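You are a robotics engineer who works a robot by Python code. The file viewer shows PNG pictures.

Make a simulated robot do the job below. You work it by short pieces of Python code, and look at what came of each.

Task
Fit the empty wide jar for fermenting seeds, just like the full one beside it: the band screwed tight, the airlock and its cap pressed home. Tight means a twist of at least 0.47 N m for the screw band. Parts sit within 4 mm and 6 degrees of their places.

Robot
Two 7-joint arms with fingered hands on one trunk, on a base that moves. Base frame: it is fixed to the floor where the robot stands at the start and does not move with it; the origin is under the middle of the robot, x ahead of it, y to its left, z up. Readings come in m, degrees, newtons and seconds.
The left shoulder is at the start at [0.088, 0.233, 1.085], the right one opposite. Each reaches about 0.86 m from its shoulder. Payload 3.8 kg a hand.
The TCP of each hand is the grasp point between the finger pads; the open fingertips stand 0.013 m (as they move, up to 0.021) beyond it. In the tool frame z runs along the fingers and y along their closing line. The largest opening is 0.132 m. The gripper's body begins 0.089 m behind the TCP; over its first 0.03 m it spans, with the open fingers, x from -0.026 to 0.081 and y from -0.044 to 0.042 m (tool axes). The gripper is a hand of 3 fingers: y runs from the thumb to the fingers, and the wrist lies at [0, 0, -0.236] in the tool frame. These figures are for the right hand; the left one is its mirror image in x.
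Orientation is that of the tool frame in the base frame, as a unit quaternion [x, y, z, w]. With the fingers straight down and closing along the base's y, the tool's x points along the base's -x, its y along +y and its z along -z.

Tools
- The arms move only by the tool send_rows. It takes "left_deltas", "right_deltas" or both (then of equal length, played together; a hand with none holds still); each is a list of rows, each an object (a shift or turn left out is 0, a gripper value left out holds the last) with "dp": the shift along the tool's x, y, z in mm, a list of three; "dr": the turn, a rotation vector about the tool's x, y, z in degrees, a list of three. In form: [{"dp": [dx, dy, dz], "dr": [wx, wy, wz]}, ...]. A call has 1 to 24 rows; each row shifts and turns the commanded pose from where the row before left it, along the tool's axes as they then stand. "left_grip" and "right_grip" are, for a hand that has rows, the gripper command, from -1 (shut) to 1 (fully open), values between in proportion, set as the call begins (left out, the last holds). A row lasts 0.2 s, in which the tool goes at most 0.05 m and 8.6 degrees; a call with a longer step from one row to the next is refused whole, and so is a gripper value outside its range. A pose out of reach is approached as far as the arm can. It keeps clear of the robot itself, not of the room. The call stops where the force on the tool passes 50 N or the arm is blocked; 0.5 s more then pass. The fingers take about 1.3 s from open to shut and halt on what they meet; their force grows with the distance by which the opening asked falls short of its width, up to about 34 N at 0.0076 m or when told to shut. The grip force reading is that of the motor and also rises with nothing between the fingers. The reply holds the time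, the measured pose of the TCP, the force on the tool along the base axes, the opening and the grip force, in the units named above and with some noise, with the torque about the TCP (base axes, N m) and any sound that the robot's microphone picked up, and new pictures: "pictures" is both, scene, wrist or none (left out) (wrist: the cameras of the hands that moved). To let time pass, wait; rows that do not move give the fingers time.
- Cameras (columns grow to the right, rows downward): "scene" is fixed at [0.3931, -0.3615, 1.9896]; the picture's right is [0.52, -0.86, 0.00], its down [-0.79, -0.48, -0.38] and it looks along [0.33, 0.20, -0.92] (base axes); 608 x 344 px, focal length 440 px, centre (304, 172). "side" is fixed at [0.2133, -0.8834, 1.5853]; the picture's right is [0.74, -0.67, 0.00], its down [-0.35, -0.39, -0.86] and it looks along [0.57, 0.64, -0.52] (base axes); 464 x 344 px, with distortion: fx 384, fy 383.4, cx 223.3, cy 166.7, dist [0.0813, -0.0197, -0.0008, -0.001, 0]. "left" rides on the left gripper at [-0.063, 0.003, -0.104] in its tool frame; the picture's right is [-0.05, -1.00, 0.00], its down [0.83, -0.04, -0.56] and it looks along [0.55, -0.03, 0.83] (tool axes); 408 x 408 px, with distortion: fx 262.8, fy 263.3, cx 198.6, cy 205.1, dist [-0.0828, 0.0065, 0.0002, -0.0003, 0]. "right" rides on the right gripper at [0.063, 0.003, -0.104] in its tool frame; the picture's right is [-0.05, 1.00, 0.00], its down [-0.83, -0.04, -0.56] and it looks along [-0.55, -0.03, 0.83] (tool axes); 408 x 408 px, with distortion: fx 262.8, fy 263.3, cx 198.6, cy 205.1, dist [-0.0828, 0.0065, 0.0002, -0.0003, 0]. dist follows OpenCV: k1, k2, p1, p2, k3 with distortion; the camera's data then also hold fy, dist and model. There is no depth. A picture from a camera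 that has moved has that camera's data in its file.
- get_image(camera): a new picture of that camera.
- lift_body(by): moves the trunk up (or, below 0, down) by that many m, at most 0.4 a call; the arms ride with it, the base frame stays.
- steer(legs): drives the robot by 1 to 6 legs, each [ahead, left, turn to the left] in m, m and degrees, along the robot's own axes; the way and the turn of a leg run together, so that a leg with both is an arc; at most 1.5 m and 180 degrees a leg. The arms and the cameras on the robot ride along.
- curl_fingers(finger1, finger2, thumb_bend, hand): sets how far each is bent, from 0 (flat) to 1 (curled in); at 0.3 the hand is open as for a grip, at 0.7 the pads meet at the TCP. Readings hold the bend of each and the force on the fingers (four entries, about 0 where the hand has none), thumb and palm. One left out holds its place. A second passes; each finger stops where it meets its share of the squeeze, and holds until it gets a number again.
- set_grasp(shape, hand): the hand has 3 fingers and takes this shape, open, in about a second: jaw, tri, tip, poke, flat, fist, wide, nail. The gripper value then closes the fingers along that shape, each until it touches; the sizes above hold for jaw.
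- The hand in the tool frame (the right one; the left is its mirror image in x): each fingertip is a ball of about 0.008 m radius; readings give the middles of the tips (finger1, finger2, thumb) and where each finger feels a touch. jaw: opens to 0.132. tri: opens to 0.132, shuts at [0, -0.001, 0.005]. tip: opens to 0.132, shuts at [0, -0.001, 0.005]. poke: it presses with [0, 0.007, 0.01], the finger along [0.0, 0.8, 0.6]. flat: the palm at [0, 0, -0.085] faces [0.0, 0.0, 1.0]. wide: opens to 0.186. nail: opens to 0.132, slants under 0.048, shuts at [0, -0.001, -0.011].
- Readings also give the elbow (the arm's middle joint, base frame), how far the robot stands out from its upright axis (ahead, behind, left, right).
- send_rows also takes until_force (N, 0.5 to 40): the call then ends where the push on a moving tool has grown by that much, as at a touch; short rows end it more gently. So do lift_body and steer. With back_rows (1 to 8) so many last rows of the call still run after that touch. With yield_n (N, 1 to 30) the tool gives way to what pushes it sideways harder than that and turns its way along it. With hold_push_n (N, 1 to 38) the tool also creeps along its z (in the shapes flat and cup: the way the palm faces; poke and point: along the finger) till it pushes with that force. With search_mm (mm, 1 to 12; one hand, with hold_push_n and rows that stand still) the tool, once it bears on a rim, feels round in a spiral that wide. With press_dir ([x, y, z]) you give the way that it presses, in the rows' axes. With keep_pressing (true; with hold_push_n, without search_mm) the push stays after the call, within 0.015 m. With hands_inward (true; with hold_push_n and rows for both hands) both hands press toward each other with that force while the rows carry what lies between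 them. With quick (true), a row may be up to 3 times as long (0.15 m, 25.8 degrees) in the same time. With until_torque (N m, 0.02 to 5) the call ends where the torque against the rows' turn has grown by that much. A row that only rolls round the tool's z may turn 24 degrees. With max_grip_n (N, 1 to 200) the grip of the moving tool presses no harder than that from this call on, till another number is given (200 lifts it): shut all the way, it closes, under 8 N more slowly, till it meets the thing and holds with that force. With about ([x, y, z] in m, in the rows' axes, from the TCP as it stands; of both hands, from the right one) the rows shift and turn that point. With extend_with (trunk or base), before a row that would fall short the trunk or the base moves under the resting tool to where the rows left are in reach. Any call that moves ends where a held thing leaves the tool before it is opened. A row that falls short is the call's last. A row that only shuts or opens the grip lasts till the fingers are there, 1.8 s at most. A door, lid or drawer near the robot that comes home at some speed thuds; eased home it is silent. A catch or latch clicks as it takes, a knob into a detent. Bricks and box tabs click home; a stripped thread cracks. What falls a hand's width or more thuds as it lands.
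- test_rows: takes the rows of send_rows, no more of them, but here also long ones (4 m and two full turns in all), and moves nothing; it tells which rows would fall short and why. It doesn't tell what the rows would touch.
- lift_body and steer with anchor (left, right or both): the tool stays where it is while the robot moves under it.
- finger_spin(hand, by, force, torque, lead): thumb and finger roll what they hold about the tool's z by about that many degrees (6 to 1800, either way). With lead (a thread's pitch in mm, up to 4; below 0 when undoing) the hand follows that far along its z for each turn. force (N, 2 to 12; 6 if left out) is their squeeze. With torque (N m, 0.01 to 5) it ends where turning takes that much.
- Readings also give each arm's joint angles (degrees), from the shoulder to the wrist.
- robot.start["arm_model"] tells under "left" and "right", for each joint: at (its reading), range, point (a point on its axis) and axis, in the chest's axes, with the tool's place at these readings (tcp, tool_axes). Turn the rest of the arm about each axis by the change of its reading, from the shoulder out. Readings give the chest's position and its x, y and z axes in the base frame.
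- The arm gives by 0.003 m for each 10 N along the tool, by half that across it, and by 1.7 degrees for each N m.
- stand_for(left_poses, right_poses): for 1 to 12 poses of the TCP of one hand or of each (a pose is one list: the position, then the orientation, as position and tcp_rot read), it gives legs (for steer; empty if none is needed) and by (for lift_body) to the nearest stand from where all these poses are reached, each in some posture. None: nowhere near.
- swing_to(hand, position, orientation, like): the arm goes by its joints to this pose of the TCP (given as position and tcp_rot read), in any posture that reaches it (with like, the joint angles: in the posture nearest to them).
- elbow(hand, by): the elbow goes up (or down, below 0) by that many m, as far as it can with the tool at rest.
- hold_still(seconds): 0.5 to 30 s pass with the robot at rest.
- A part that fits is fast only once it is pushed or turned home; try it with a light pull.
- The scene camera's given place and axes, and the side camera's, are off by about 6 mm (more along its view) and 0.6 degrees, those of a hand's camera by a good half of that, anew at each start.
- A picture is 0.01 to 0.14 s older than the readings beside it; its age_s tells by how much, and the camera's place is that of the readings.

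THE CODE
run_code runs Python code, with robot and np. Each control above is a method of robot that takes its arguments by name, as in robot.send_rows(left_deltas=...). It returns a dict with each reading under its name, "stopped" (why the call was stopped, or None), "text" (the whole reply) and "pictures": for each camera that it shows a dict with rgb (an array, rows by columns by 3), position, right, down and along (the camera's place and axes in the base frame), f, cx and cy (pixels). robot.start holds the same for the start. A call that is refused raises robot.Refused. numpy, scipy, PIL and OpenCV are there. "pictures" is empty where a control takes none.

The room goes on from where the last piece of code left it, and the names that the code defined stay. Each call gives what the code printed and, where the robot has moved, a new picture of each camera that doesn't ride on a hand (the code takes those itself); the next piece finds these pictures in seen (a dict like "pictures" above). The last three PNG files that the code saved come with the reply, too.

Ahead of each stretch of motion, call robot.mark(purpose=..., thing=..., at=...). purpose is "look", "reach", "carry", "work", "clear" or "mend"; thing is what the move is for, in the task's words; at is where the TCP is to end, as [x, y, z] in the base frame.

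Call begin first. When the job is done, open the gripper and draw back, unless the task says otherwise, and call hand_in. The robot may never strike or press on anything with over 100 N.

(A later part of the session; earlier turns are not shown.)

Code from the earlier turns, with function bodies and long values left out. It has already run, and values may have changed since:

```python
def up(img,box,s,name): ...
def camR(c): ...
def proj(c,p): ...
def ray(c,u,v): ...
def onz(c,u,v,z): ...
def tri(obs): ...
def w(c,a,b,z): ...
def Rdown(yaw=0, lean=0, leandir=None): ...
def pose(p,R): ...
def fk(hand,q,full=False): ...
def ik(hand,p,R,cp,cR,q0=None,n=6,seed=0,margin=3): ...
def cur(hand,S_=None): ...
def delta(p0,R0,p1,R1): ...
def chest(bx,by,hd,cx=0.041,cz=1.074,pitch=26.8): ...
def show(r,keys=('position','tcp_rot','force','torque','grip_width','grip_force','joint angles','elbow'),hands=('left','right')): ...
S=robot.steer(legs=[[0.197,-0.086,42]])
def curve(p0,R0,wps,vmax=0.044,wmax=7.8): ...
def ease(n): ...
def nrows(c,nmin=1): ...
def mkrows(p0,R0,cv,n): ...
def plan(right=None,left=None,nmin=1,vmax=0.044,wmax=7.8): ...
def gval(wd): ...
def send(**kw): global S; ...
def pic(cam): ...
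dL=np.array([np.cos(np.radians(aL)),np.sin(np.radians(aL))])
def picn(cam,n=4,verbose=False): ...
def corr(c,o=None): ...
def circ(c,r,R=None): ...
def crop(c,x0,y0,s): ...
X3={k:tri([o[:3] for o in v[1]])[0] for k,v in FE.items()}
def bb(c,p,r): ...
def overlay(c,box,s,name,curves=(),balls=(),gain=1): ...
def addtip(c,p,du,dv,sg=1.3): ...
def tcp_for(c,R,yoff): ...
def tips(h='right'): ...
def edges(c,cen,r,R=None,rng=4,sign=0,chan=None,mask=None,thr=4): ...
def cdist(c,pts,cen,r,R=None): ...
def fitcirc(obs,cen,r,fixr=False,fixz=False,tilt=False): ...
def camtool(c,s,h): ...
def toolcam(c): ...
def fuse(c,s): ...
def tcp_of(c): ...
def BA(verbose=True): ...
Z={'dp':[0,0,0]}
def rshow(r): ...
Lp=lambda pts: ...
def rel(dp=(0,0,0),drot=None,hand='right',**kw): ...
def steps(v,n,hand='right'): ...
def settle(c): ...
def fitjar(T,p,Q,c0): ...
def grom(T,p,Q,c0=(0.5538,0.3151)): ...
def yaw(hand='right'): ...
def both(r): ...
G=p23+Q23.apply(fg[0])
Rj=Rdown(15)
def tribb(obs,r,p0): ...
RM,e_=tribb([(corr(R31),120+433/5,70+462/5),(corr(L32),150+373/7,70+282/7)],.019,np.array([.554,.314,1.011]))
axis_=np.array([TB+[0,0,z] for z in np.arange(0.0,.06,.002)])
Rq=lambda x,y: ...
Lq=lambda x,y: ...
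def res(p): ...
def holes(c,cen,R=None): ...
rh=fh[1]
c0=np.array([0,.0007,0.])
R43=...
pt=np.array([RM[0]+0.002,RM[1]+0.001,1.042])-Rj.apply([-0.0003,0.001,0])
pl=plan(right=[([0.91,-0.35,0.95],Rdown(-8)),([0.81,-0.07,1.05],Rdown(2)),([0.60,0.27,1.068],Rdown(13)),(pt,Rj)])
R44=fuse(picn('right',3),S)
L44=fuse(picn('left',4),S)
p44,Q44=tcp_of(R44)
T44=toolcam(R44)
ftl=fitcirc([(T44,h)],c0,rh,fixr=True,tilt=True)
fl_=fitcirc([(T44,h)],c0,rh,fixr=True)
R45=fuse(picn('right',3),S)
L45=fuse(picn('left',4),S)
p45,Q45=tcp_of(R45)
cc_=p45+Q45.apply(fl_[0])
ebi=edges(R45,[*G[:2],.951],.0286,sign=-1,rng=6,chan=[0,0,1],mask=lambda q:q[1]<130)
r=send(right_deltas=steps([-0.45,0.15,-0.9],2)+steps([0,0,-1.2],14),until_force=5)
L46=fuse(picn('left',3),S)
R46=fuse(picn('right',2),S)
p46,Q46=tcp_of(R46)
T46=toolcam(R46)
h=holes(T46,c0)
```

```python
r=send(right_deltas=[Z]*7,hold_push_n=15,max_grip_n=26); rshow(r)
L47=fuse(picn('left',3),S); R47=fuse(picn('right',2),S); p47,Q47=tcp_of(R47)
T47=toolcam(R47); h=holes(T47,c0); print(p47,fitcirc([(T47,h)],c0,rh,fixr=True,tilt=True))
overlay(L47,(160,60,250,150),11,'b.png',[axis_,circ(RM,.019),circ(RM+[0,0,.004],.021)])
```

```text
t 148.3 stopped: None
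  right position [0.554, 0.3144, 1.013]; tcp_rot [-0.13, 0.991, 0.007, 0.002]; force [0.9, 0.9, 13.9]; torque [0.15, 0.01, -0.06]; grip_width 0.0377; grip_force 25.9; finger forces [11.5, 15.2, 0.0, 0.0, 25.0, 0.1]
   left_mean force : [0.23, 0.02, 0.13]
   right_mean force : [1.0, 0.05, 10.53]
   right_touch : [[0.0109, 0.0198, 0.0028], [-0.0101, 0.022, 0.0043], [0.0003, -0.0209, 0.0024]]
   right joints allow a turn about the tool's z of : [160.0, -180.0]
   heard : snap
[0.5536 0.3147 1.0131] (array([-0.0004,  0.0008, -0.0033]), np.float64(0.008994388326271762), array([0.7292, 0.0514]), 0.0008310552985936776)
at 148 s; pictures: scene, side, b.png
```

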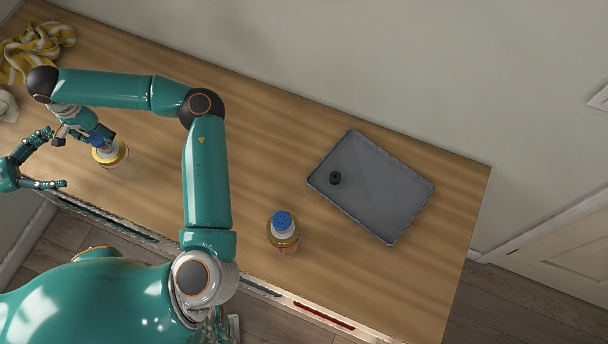

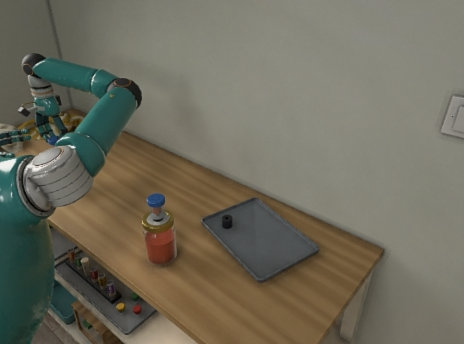

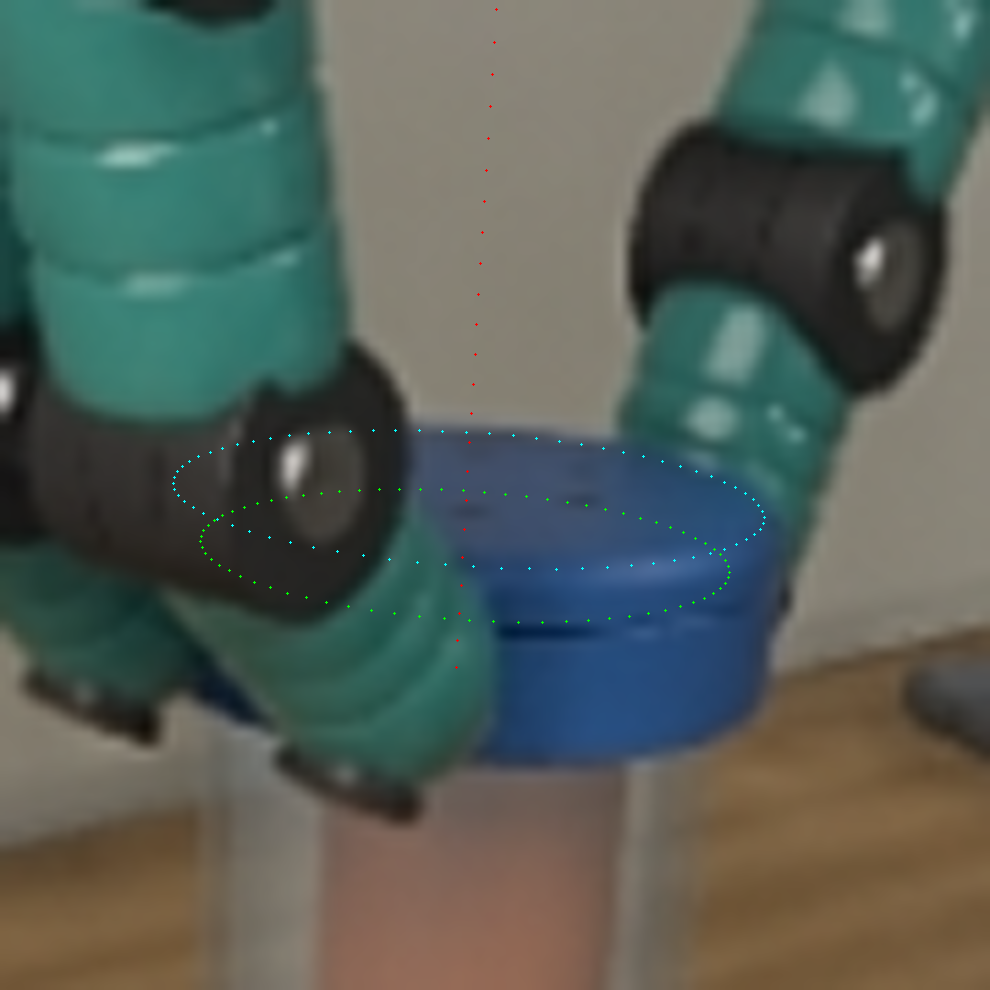

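```python
r=send(right_deltas=steps([0,0,1.1],8)+[Z,Z]); rshow(r)
Lb_=picn('left',2)
im=np.hstack([L47['rgb'][80:240,150:260],Lb_['rgb'][80:240,150:260]]); up(im,(0,0,220,160),6,'b.png')
```

```text
t 150.4 stopped: None
  right position [0.5537, 0.313, 1.0152]; tcp_rot [-0.129, 0.992, 0.003, 0.001]; force [0.4, 0.7, -0.4]; torque [0.12, -0.01, -0.04]; grip_width 0.0374; grip_force 26.3; finger forces [12.2, 13.7, 0.1, 0.1, 24.1, 0.1]
   left_mean force : [-0.33, -0.04, 0.28]
   right_mean force : [0.59, 0.42, -1.0]
   right_touch : [[0.0105, 0.0209, 0.0043], [-0.0094, 0.0226, 0.0034], [-0.0002, -0.0209, 0.0028]]
   right joints allow a turn about the tool's z of : [160.0, -180.0]
at 151 s; pictures: scene, side, b.png
```

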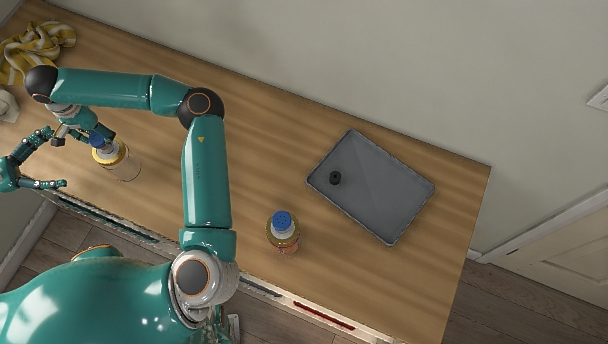

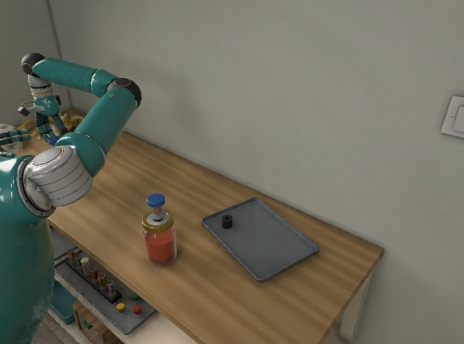

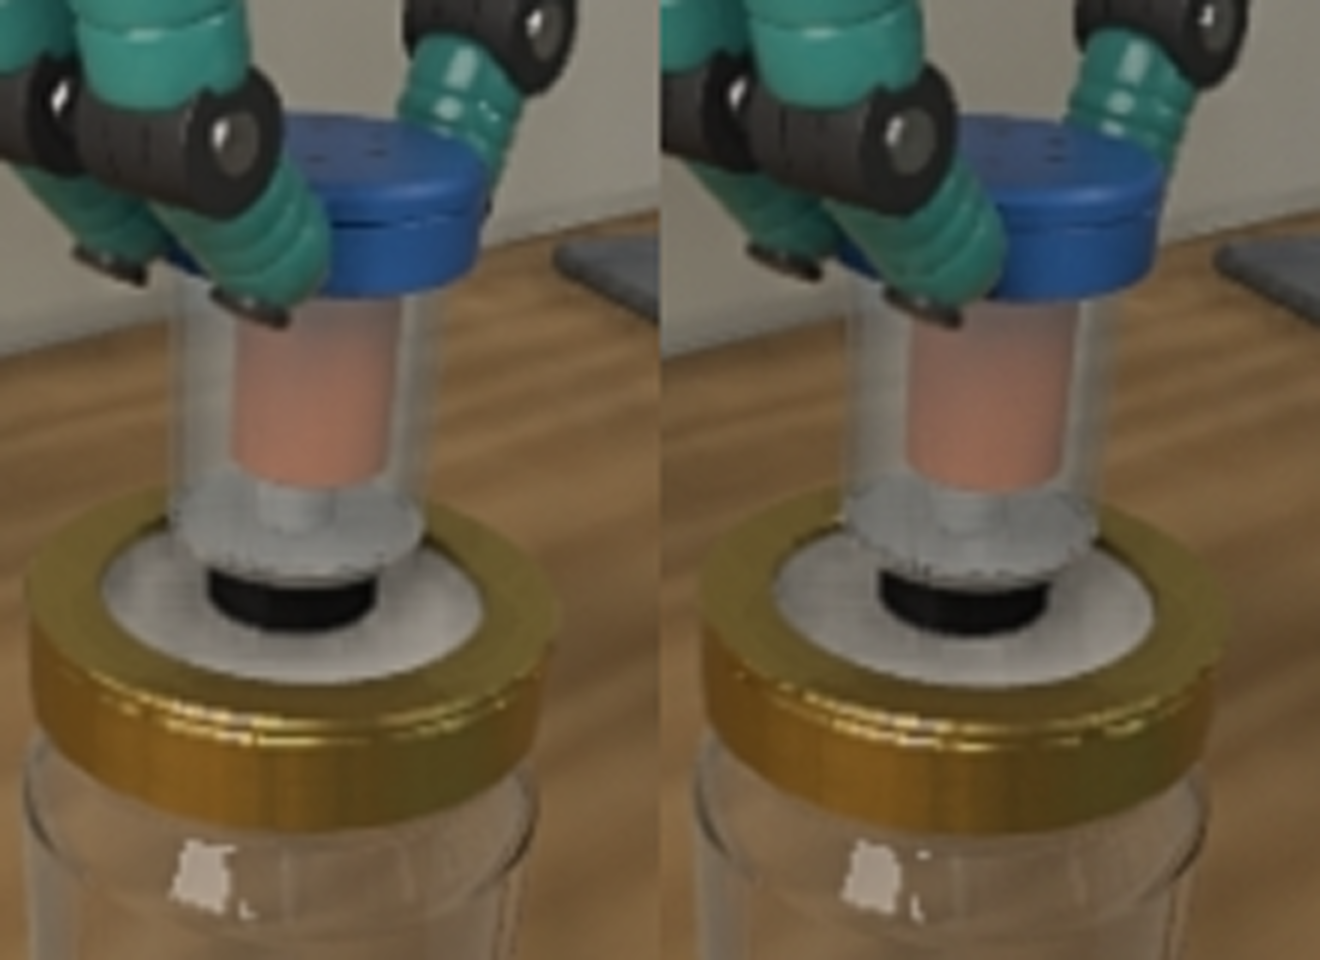

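```python
r=send(right_deltas=steps([0,0,0.75],2)+[Z,Z,Z]); rshow(r)
Lc_=picn('left',2)
r=send(right_deltas=steps([0,0.1,-0.9],3)+[Z,Z]); rshow(r)
Ld_=picn('left',2)
im=np.hstack([Lc_['rgb'][80:240,150:260],Ld_['rgb'][80:240,150:260]]); up(im,(0,0,220,160),6,'b.png')
```

```text
t 151.6 stopped: None
  right position [0.5525, 0.3122, 1.0157]; tcp_rot [-0.13, 0.992, 0.0, 0.0]; force [0.3, -0.5, -3.8]; torque [-0.01, -0.02, -0.02]; grip_width 0.037; grip_force 25.7; finger forces [12.7, 12.9, 0.0, 0.1, 23.7, 0.1]
   left_mean force : [-0.12, 0.4, 0.45]
   right_mean force : [0.03, 0.28, -3.55]
   right_touch : [[0.0095, 0.0208, 0.0042], [-0.0086, 0.0216, 0.004], [0.0003, -0.0213, 0.0033]]
   right joints allow a turn about the tool's z of : [160.0, -180.0]
t 152.7 stopped: None
  right position [0.5545, 0.313, 1.0145]; tcp_rot [-0.13, 0.992, 0.001, 0.0]; force [-0.5, -1.5, 2.7]; torque [0.02, 0.0, -0.04]; grip_width 0.037; grip_force 25.6; finger forces [12.3, 12.7, 0.1, 0.0, 23.7, 0.0]
   left_mean force : [-0.17, -0.56, -0.16]
   right_mean force : [-0.47, -0.51, 1.68]
   right_touch : [[0.0104, 0.0206, 0.0042], [-0.0087, 0.0216, 0.0035], [0.0001, -0.0204, 0.0022]]
   right joints allow a turn about the tool's z of : [160.0, -180.0]
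at 153 s; pictures: scene, side, b.png
```

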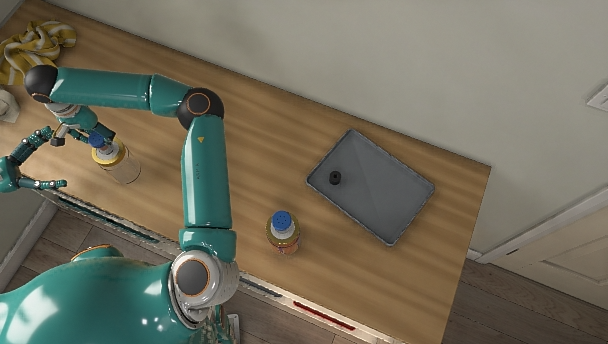

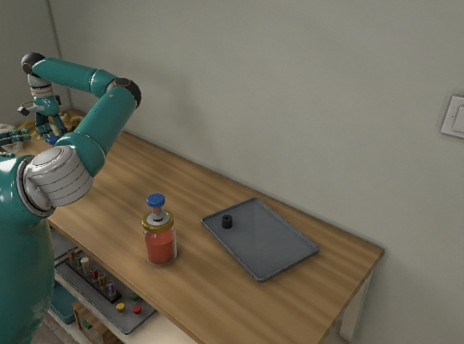

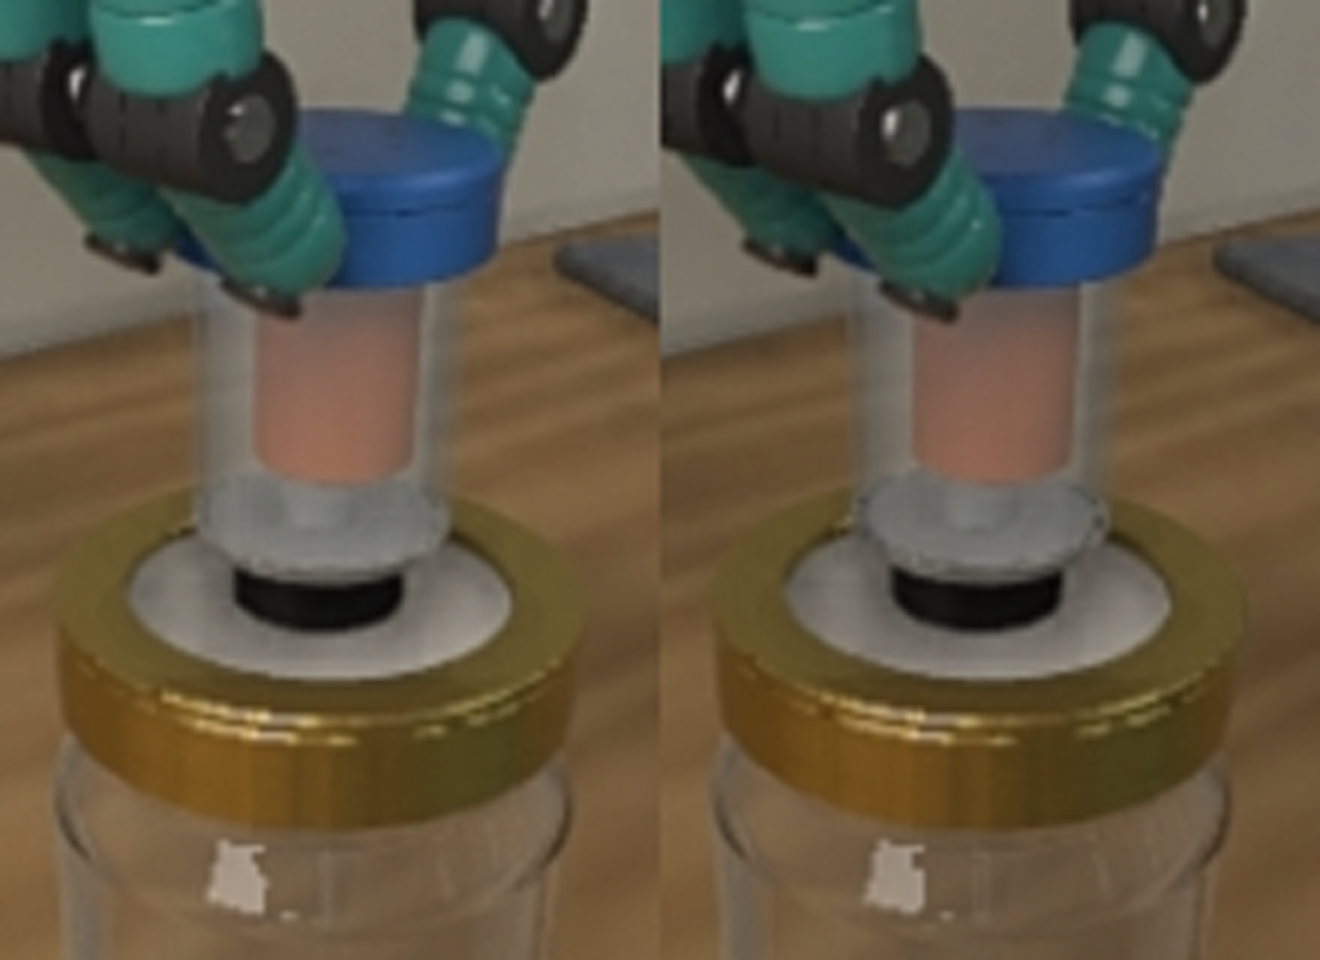

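```python
robot.mark(purpose='clear',thing='fitted jar',at=[0.6,0.17,1.11])
r=send(right_deltas=[Z],right_grip=gval(0.068)); rshow(r)
r=send(right_deltas=steps([0,0,6],1)+steps([0,0,13],2)+steps([0,0,8],1))
R50=fuse(picn('right',3),S); L50=fuse(picn('left',4),S); settle(R50); settle(L50)
p0,_=cur('right'); pL,RL2=cur('left')
pl=plan(right=[(p0+[0.012,-0.04,0.035],Rdown(15)),([0.60,0.17,1.11],Rdown(15))],left=[(pL+[*(-0.05*dL),0.01],RL2)])
print(robot.test_rows(**pl)['text'])
r=send(**pl,right_grip=1); show(r)
L51=fuse(picn('left',4),S)
up(L50['rgb'],(140,70,290,330),4,'b.png'); up(R50['rgb'],(120,60,290,240),5,'a.png'); up(L51['rgb'],(130,50,408,300),4,'c.png')
T50=toolcam(R50); p50,Q50=tcp_of(R50); c1=Q50.inv().apply(np.array([.553,.312,1.016])-p50); h=holes(T50,c1); f=fitcirc([(T50,h)],c1,rh,fixr=True); print('cap top',p50+Q50.apply(f[0]))
ebi=edges(R50,[.552,.312,.951],.0286,sign=-1,rng=6,chan=[0,0,1],mask=lambda q:q[1]<125); print('band inner',fitcirc([(R50,ebi)],np.array([.552,.312,.951]),.0286,fixz=True))
```

```text
t 153.9 stopped: None
  right position [0.5539, 0.3135, 1.0138]; tcp_rot [-0.13, 0.992, 0.0, 0.0]; force [-0.4, 0.3, 0.2]; torque [0.0, 0.02, 0.0]; grip_width 0.0683; grip_force 0.1; finger forces [0.0, 0.0, 0.1, 0.0, 0.0, 0.0]
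   left_mean force : [-0.24, 0.11, -0.08]
   right_mean force : [-0.23, -0.65, 1.04]
   right joints allow a turn about the tool's z of : [160.0, -180.0]
every row is in reach
left fingertips at the last pose, as now bent (base frame): [[0.468, 0.467, 1.02], [0.468, 0.467, 0.996], [0.382, 0.345, 1.008]]
right fingertips at the last pose, as now bent (base frame): [[0.578, 0.208, 1.106], [0.601, 0.215, 1.106], [0.612, 0.128, 1.108]]
t 156.7 stopped: None
  left position [0.4214, 0.4084, 1.0075]; tcp_rot [0.212, 0.677, -0.212, 0.672]; force [-0.1, 0.4, 0.1]; torque [-0.02, -0.02, -0.02]; grip_width 0.131; grip_force 0.0; joint angles [21.5, 51.7, 6.0, 114.6, -49.7, 56.7, -154.7]; elbow [-0.0323, 0.4267, 0.9218]
  right position [0.5998, 0.1692, 1.1096]; tcp_rot [-0.131, 0.991, 0.0, 0.0]; force [0.4, -0.3, -0.9]; torque [0.01, 0.02, 0.01]; grip_width 0.1322; grip_force 0.0; joint angles [121.5, 63.2, -63.6, 108.2, 115.7, -104.0, 14.0]; elbow [0.715, -0.0956, 1.2611]
   left joints allow a turn about the tool's z of : [30.0, -360.0]
   right joints allow a turn about the tool's z of : [170.0, -190.0]
cap top [0.5499 0.31   1.0124]
band inner (array([0.5476, 0.3094, 0.951 ]), np.float64(0.02872717724242429), array([0., 0.]), 0.06559521485062537)
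at 157 s; pictures: scene, side, b.png, a.png, c.png
```

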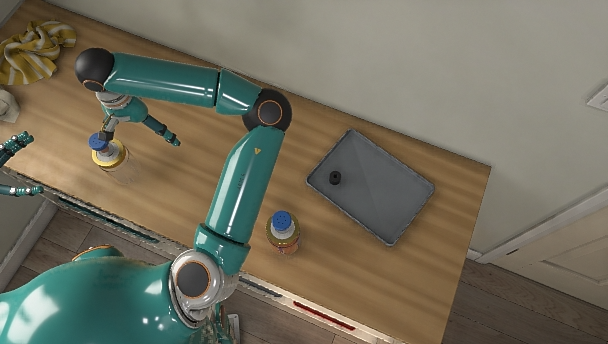

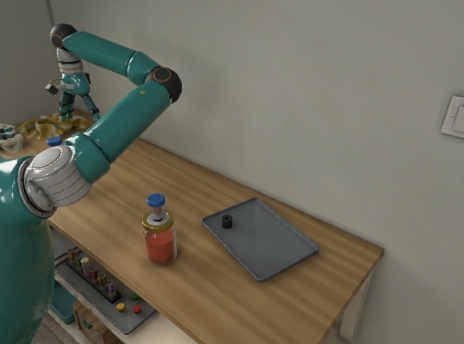

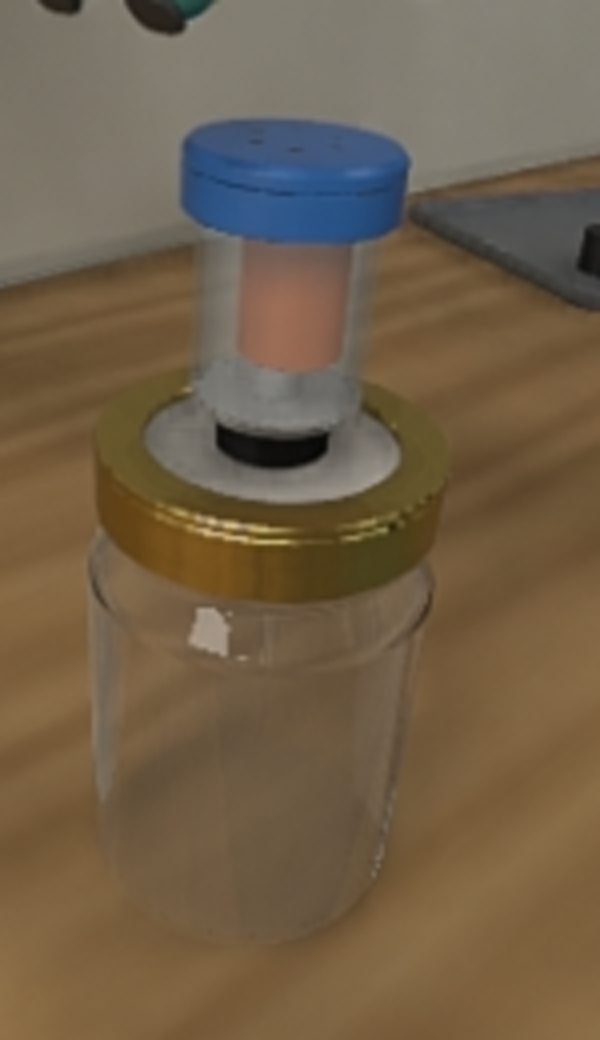

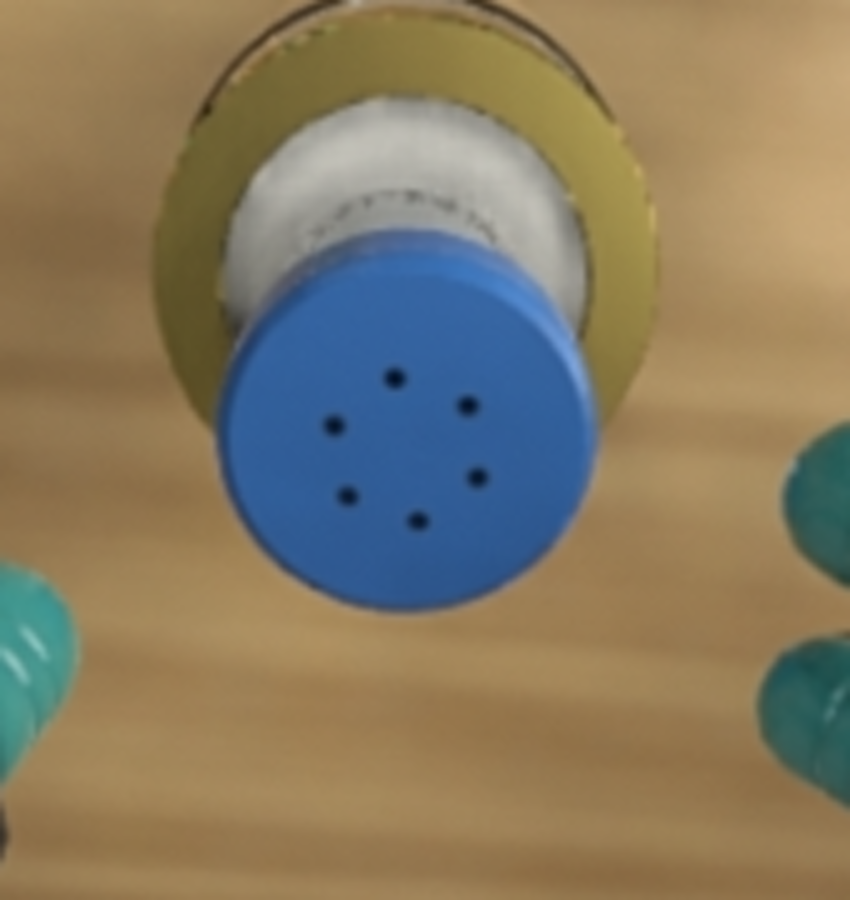

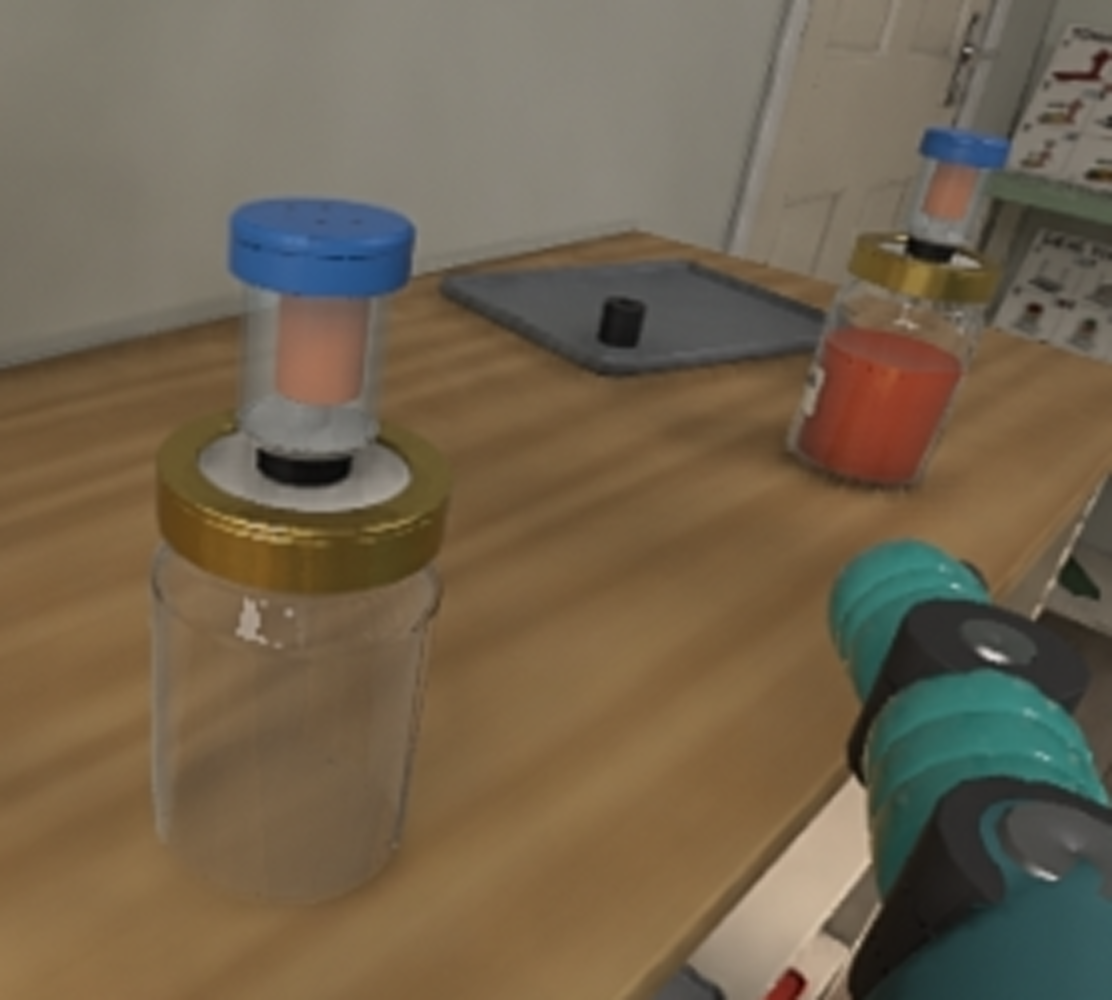

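```python
R51=fuse(picn('right',3),S); sc5=picn('scene',4); sd5=picn('side',4)
print('cap top',tri([(corr(L50),140+297/4,70+146/4),(corr(R50),120+407/5,60+451/5)]),'full jar cap',X3['fullcap'])
up(R51['rgb'],(204,0,408,204),5,'a.png'); up(L50['rgb'],(175,95,255,195),10,'b.png')
up(np.hstack([sd5['rgb'][125:185,35:75],sd5['rgb'][185:245,138:178]]),(0,0,80,60),14,'c.png')
```

```text
cap top (array([0.5477, 0.309 , 1.0157]), [0.6, 0.6]) full jar cap [ 0.6116 -0.1793  1.0173]
at 157 s; pictures: a.png, b.png, c.png
```

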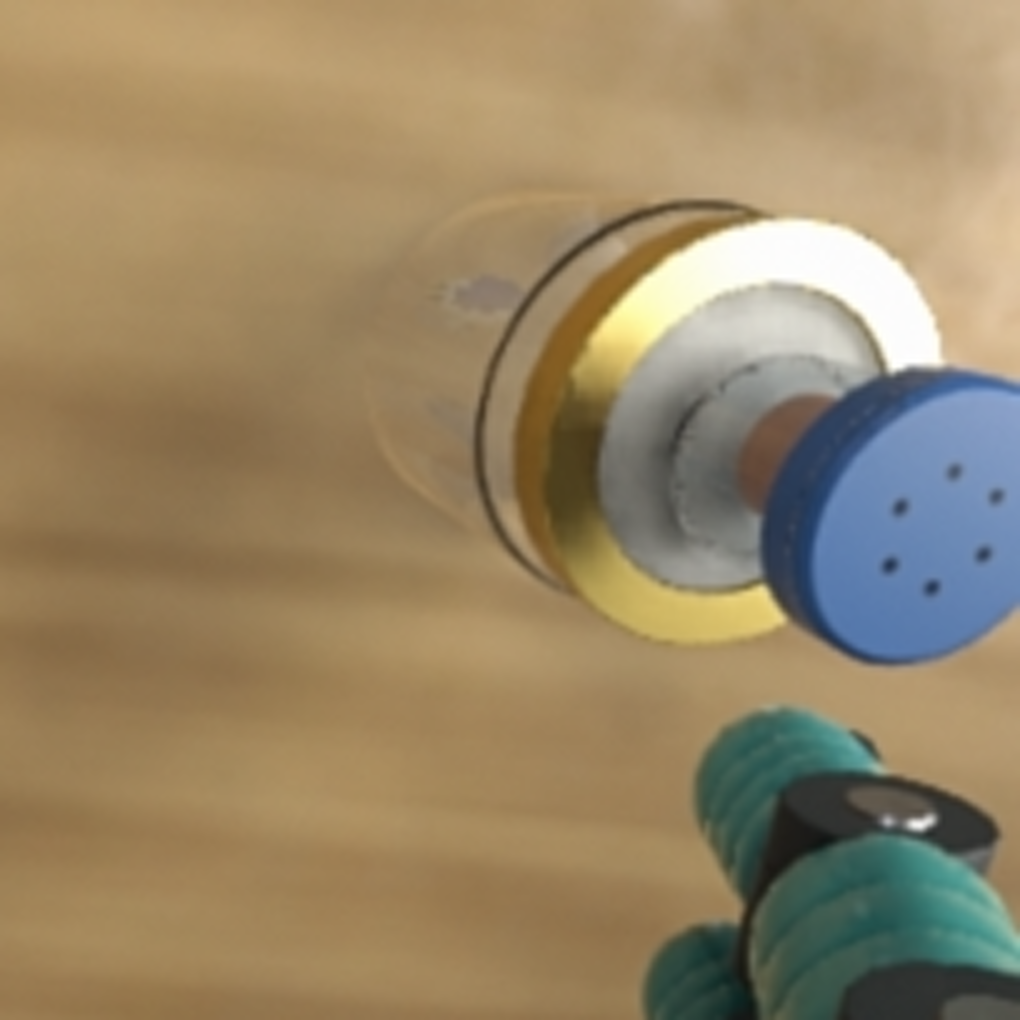

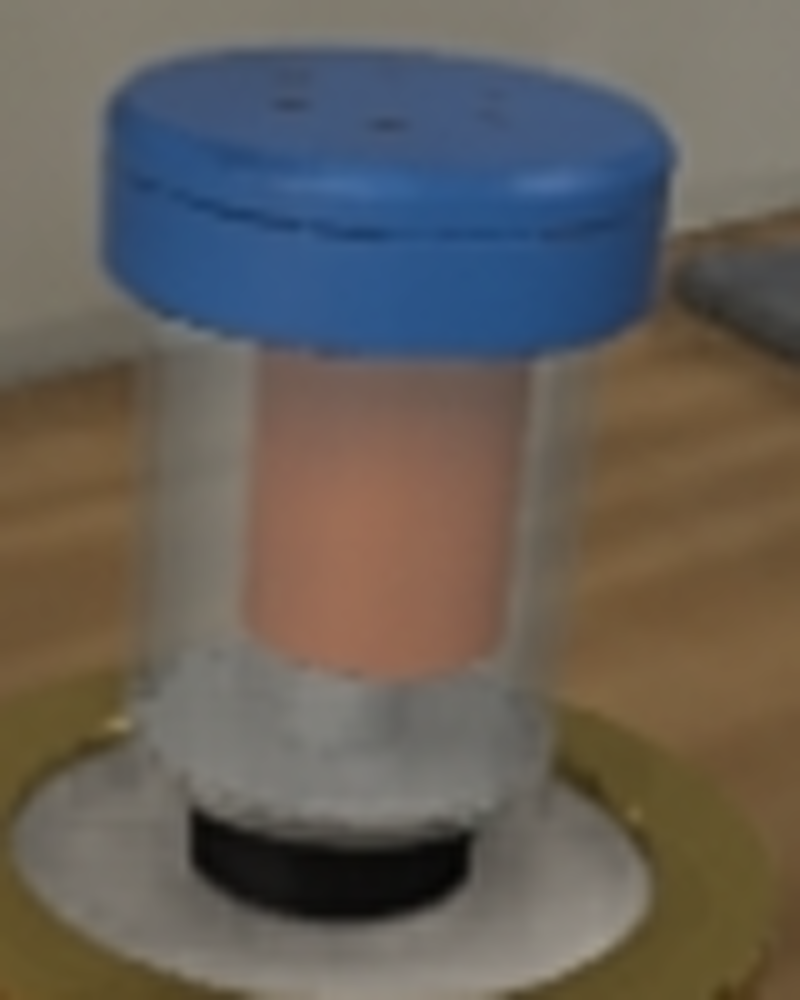

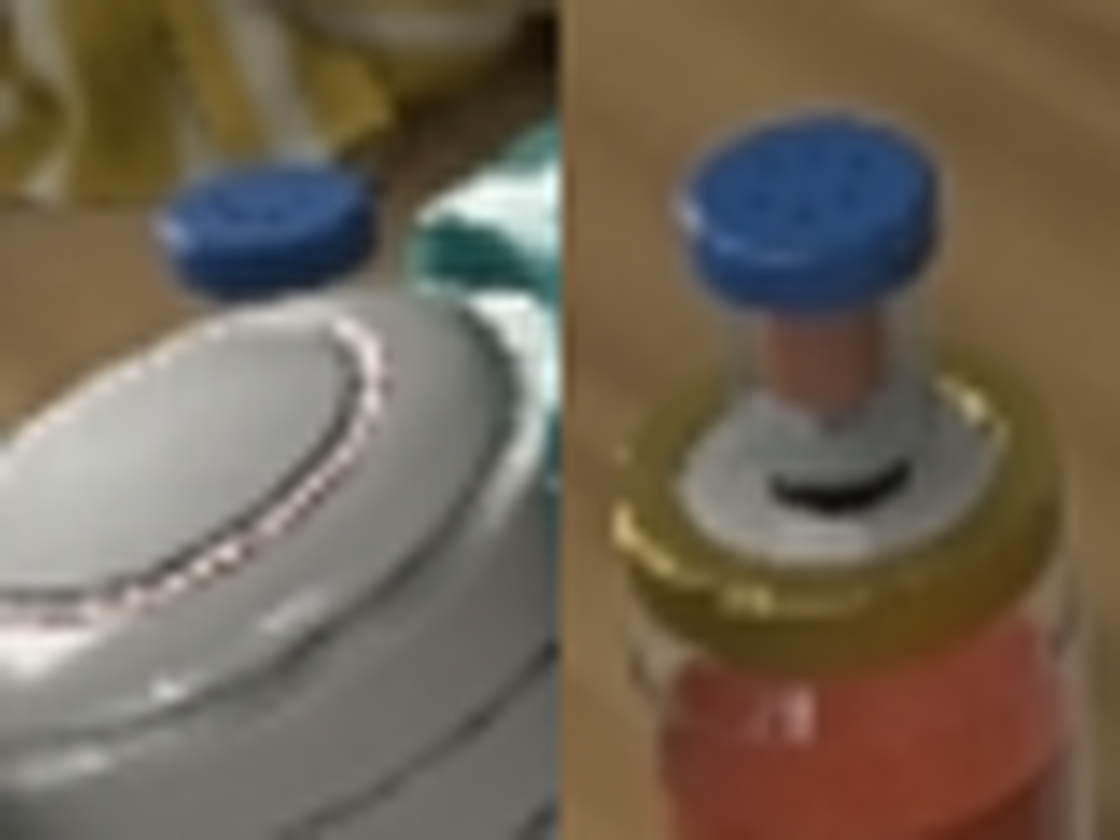

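Request:
hand_in()

```text
Handed in.
```

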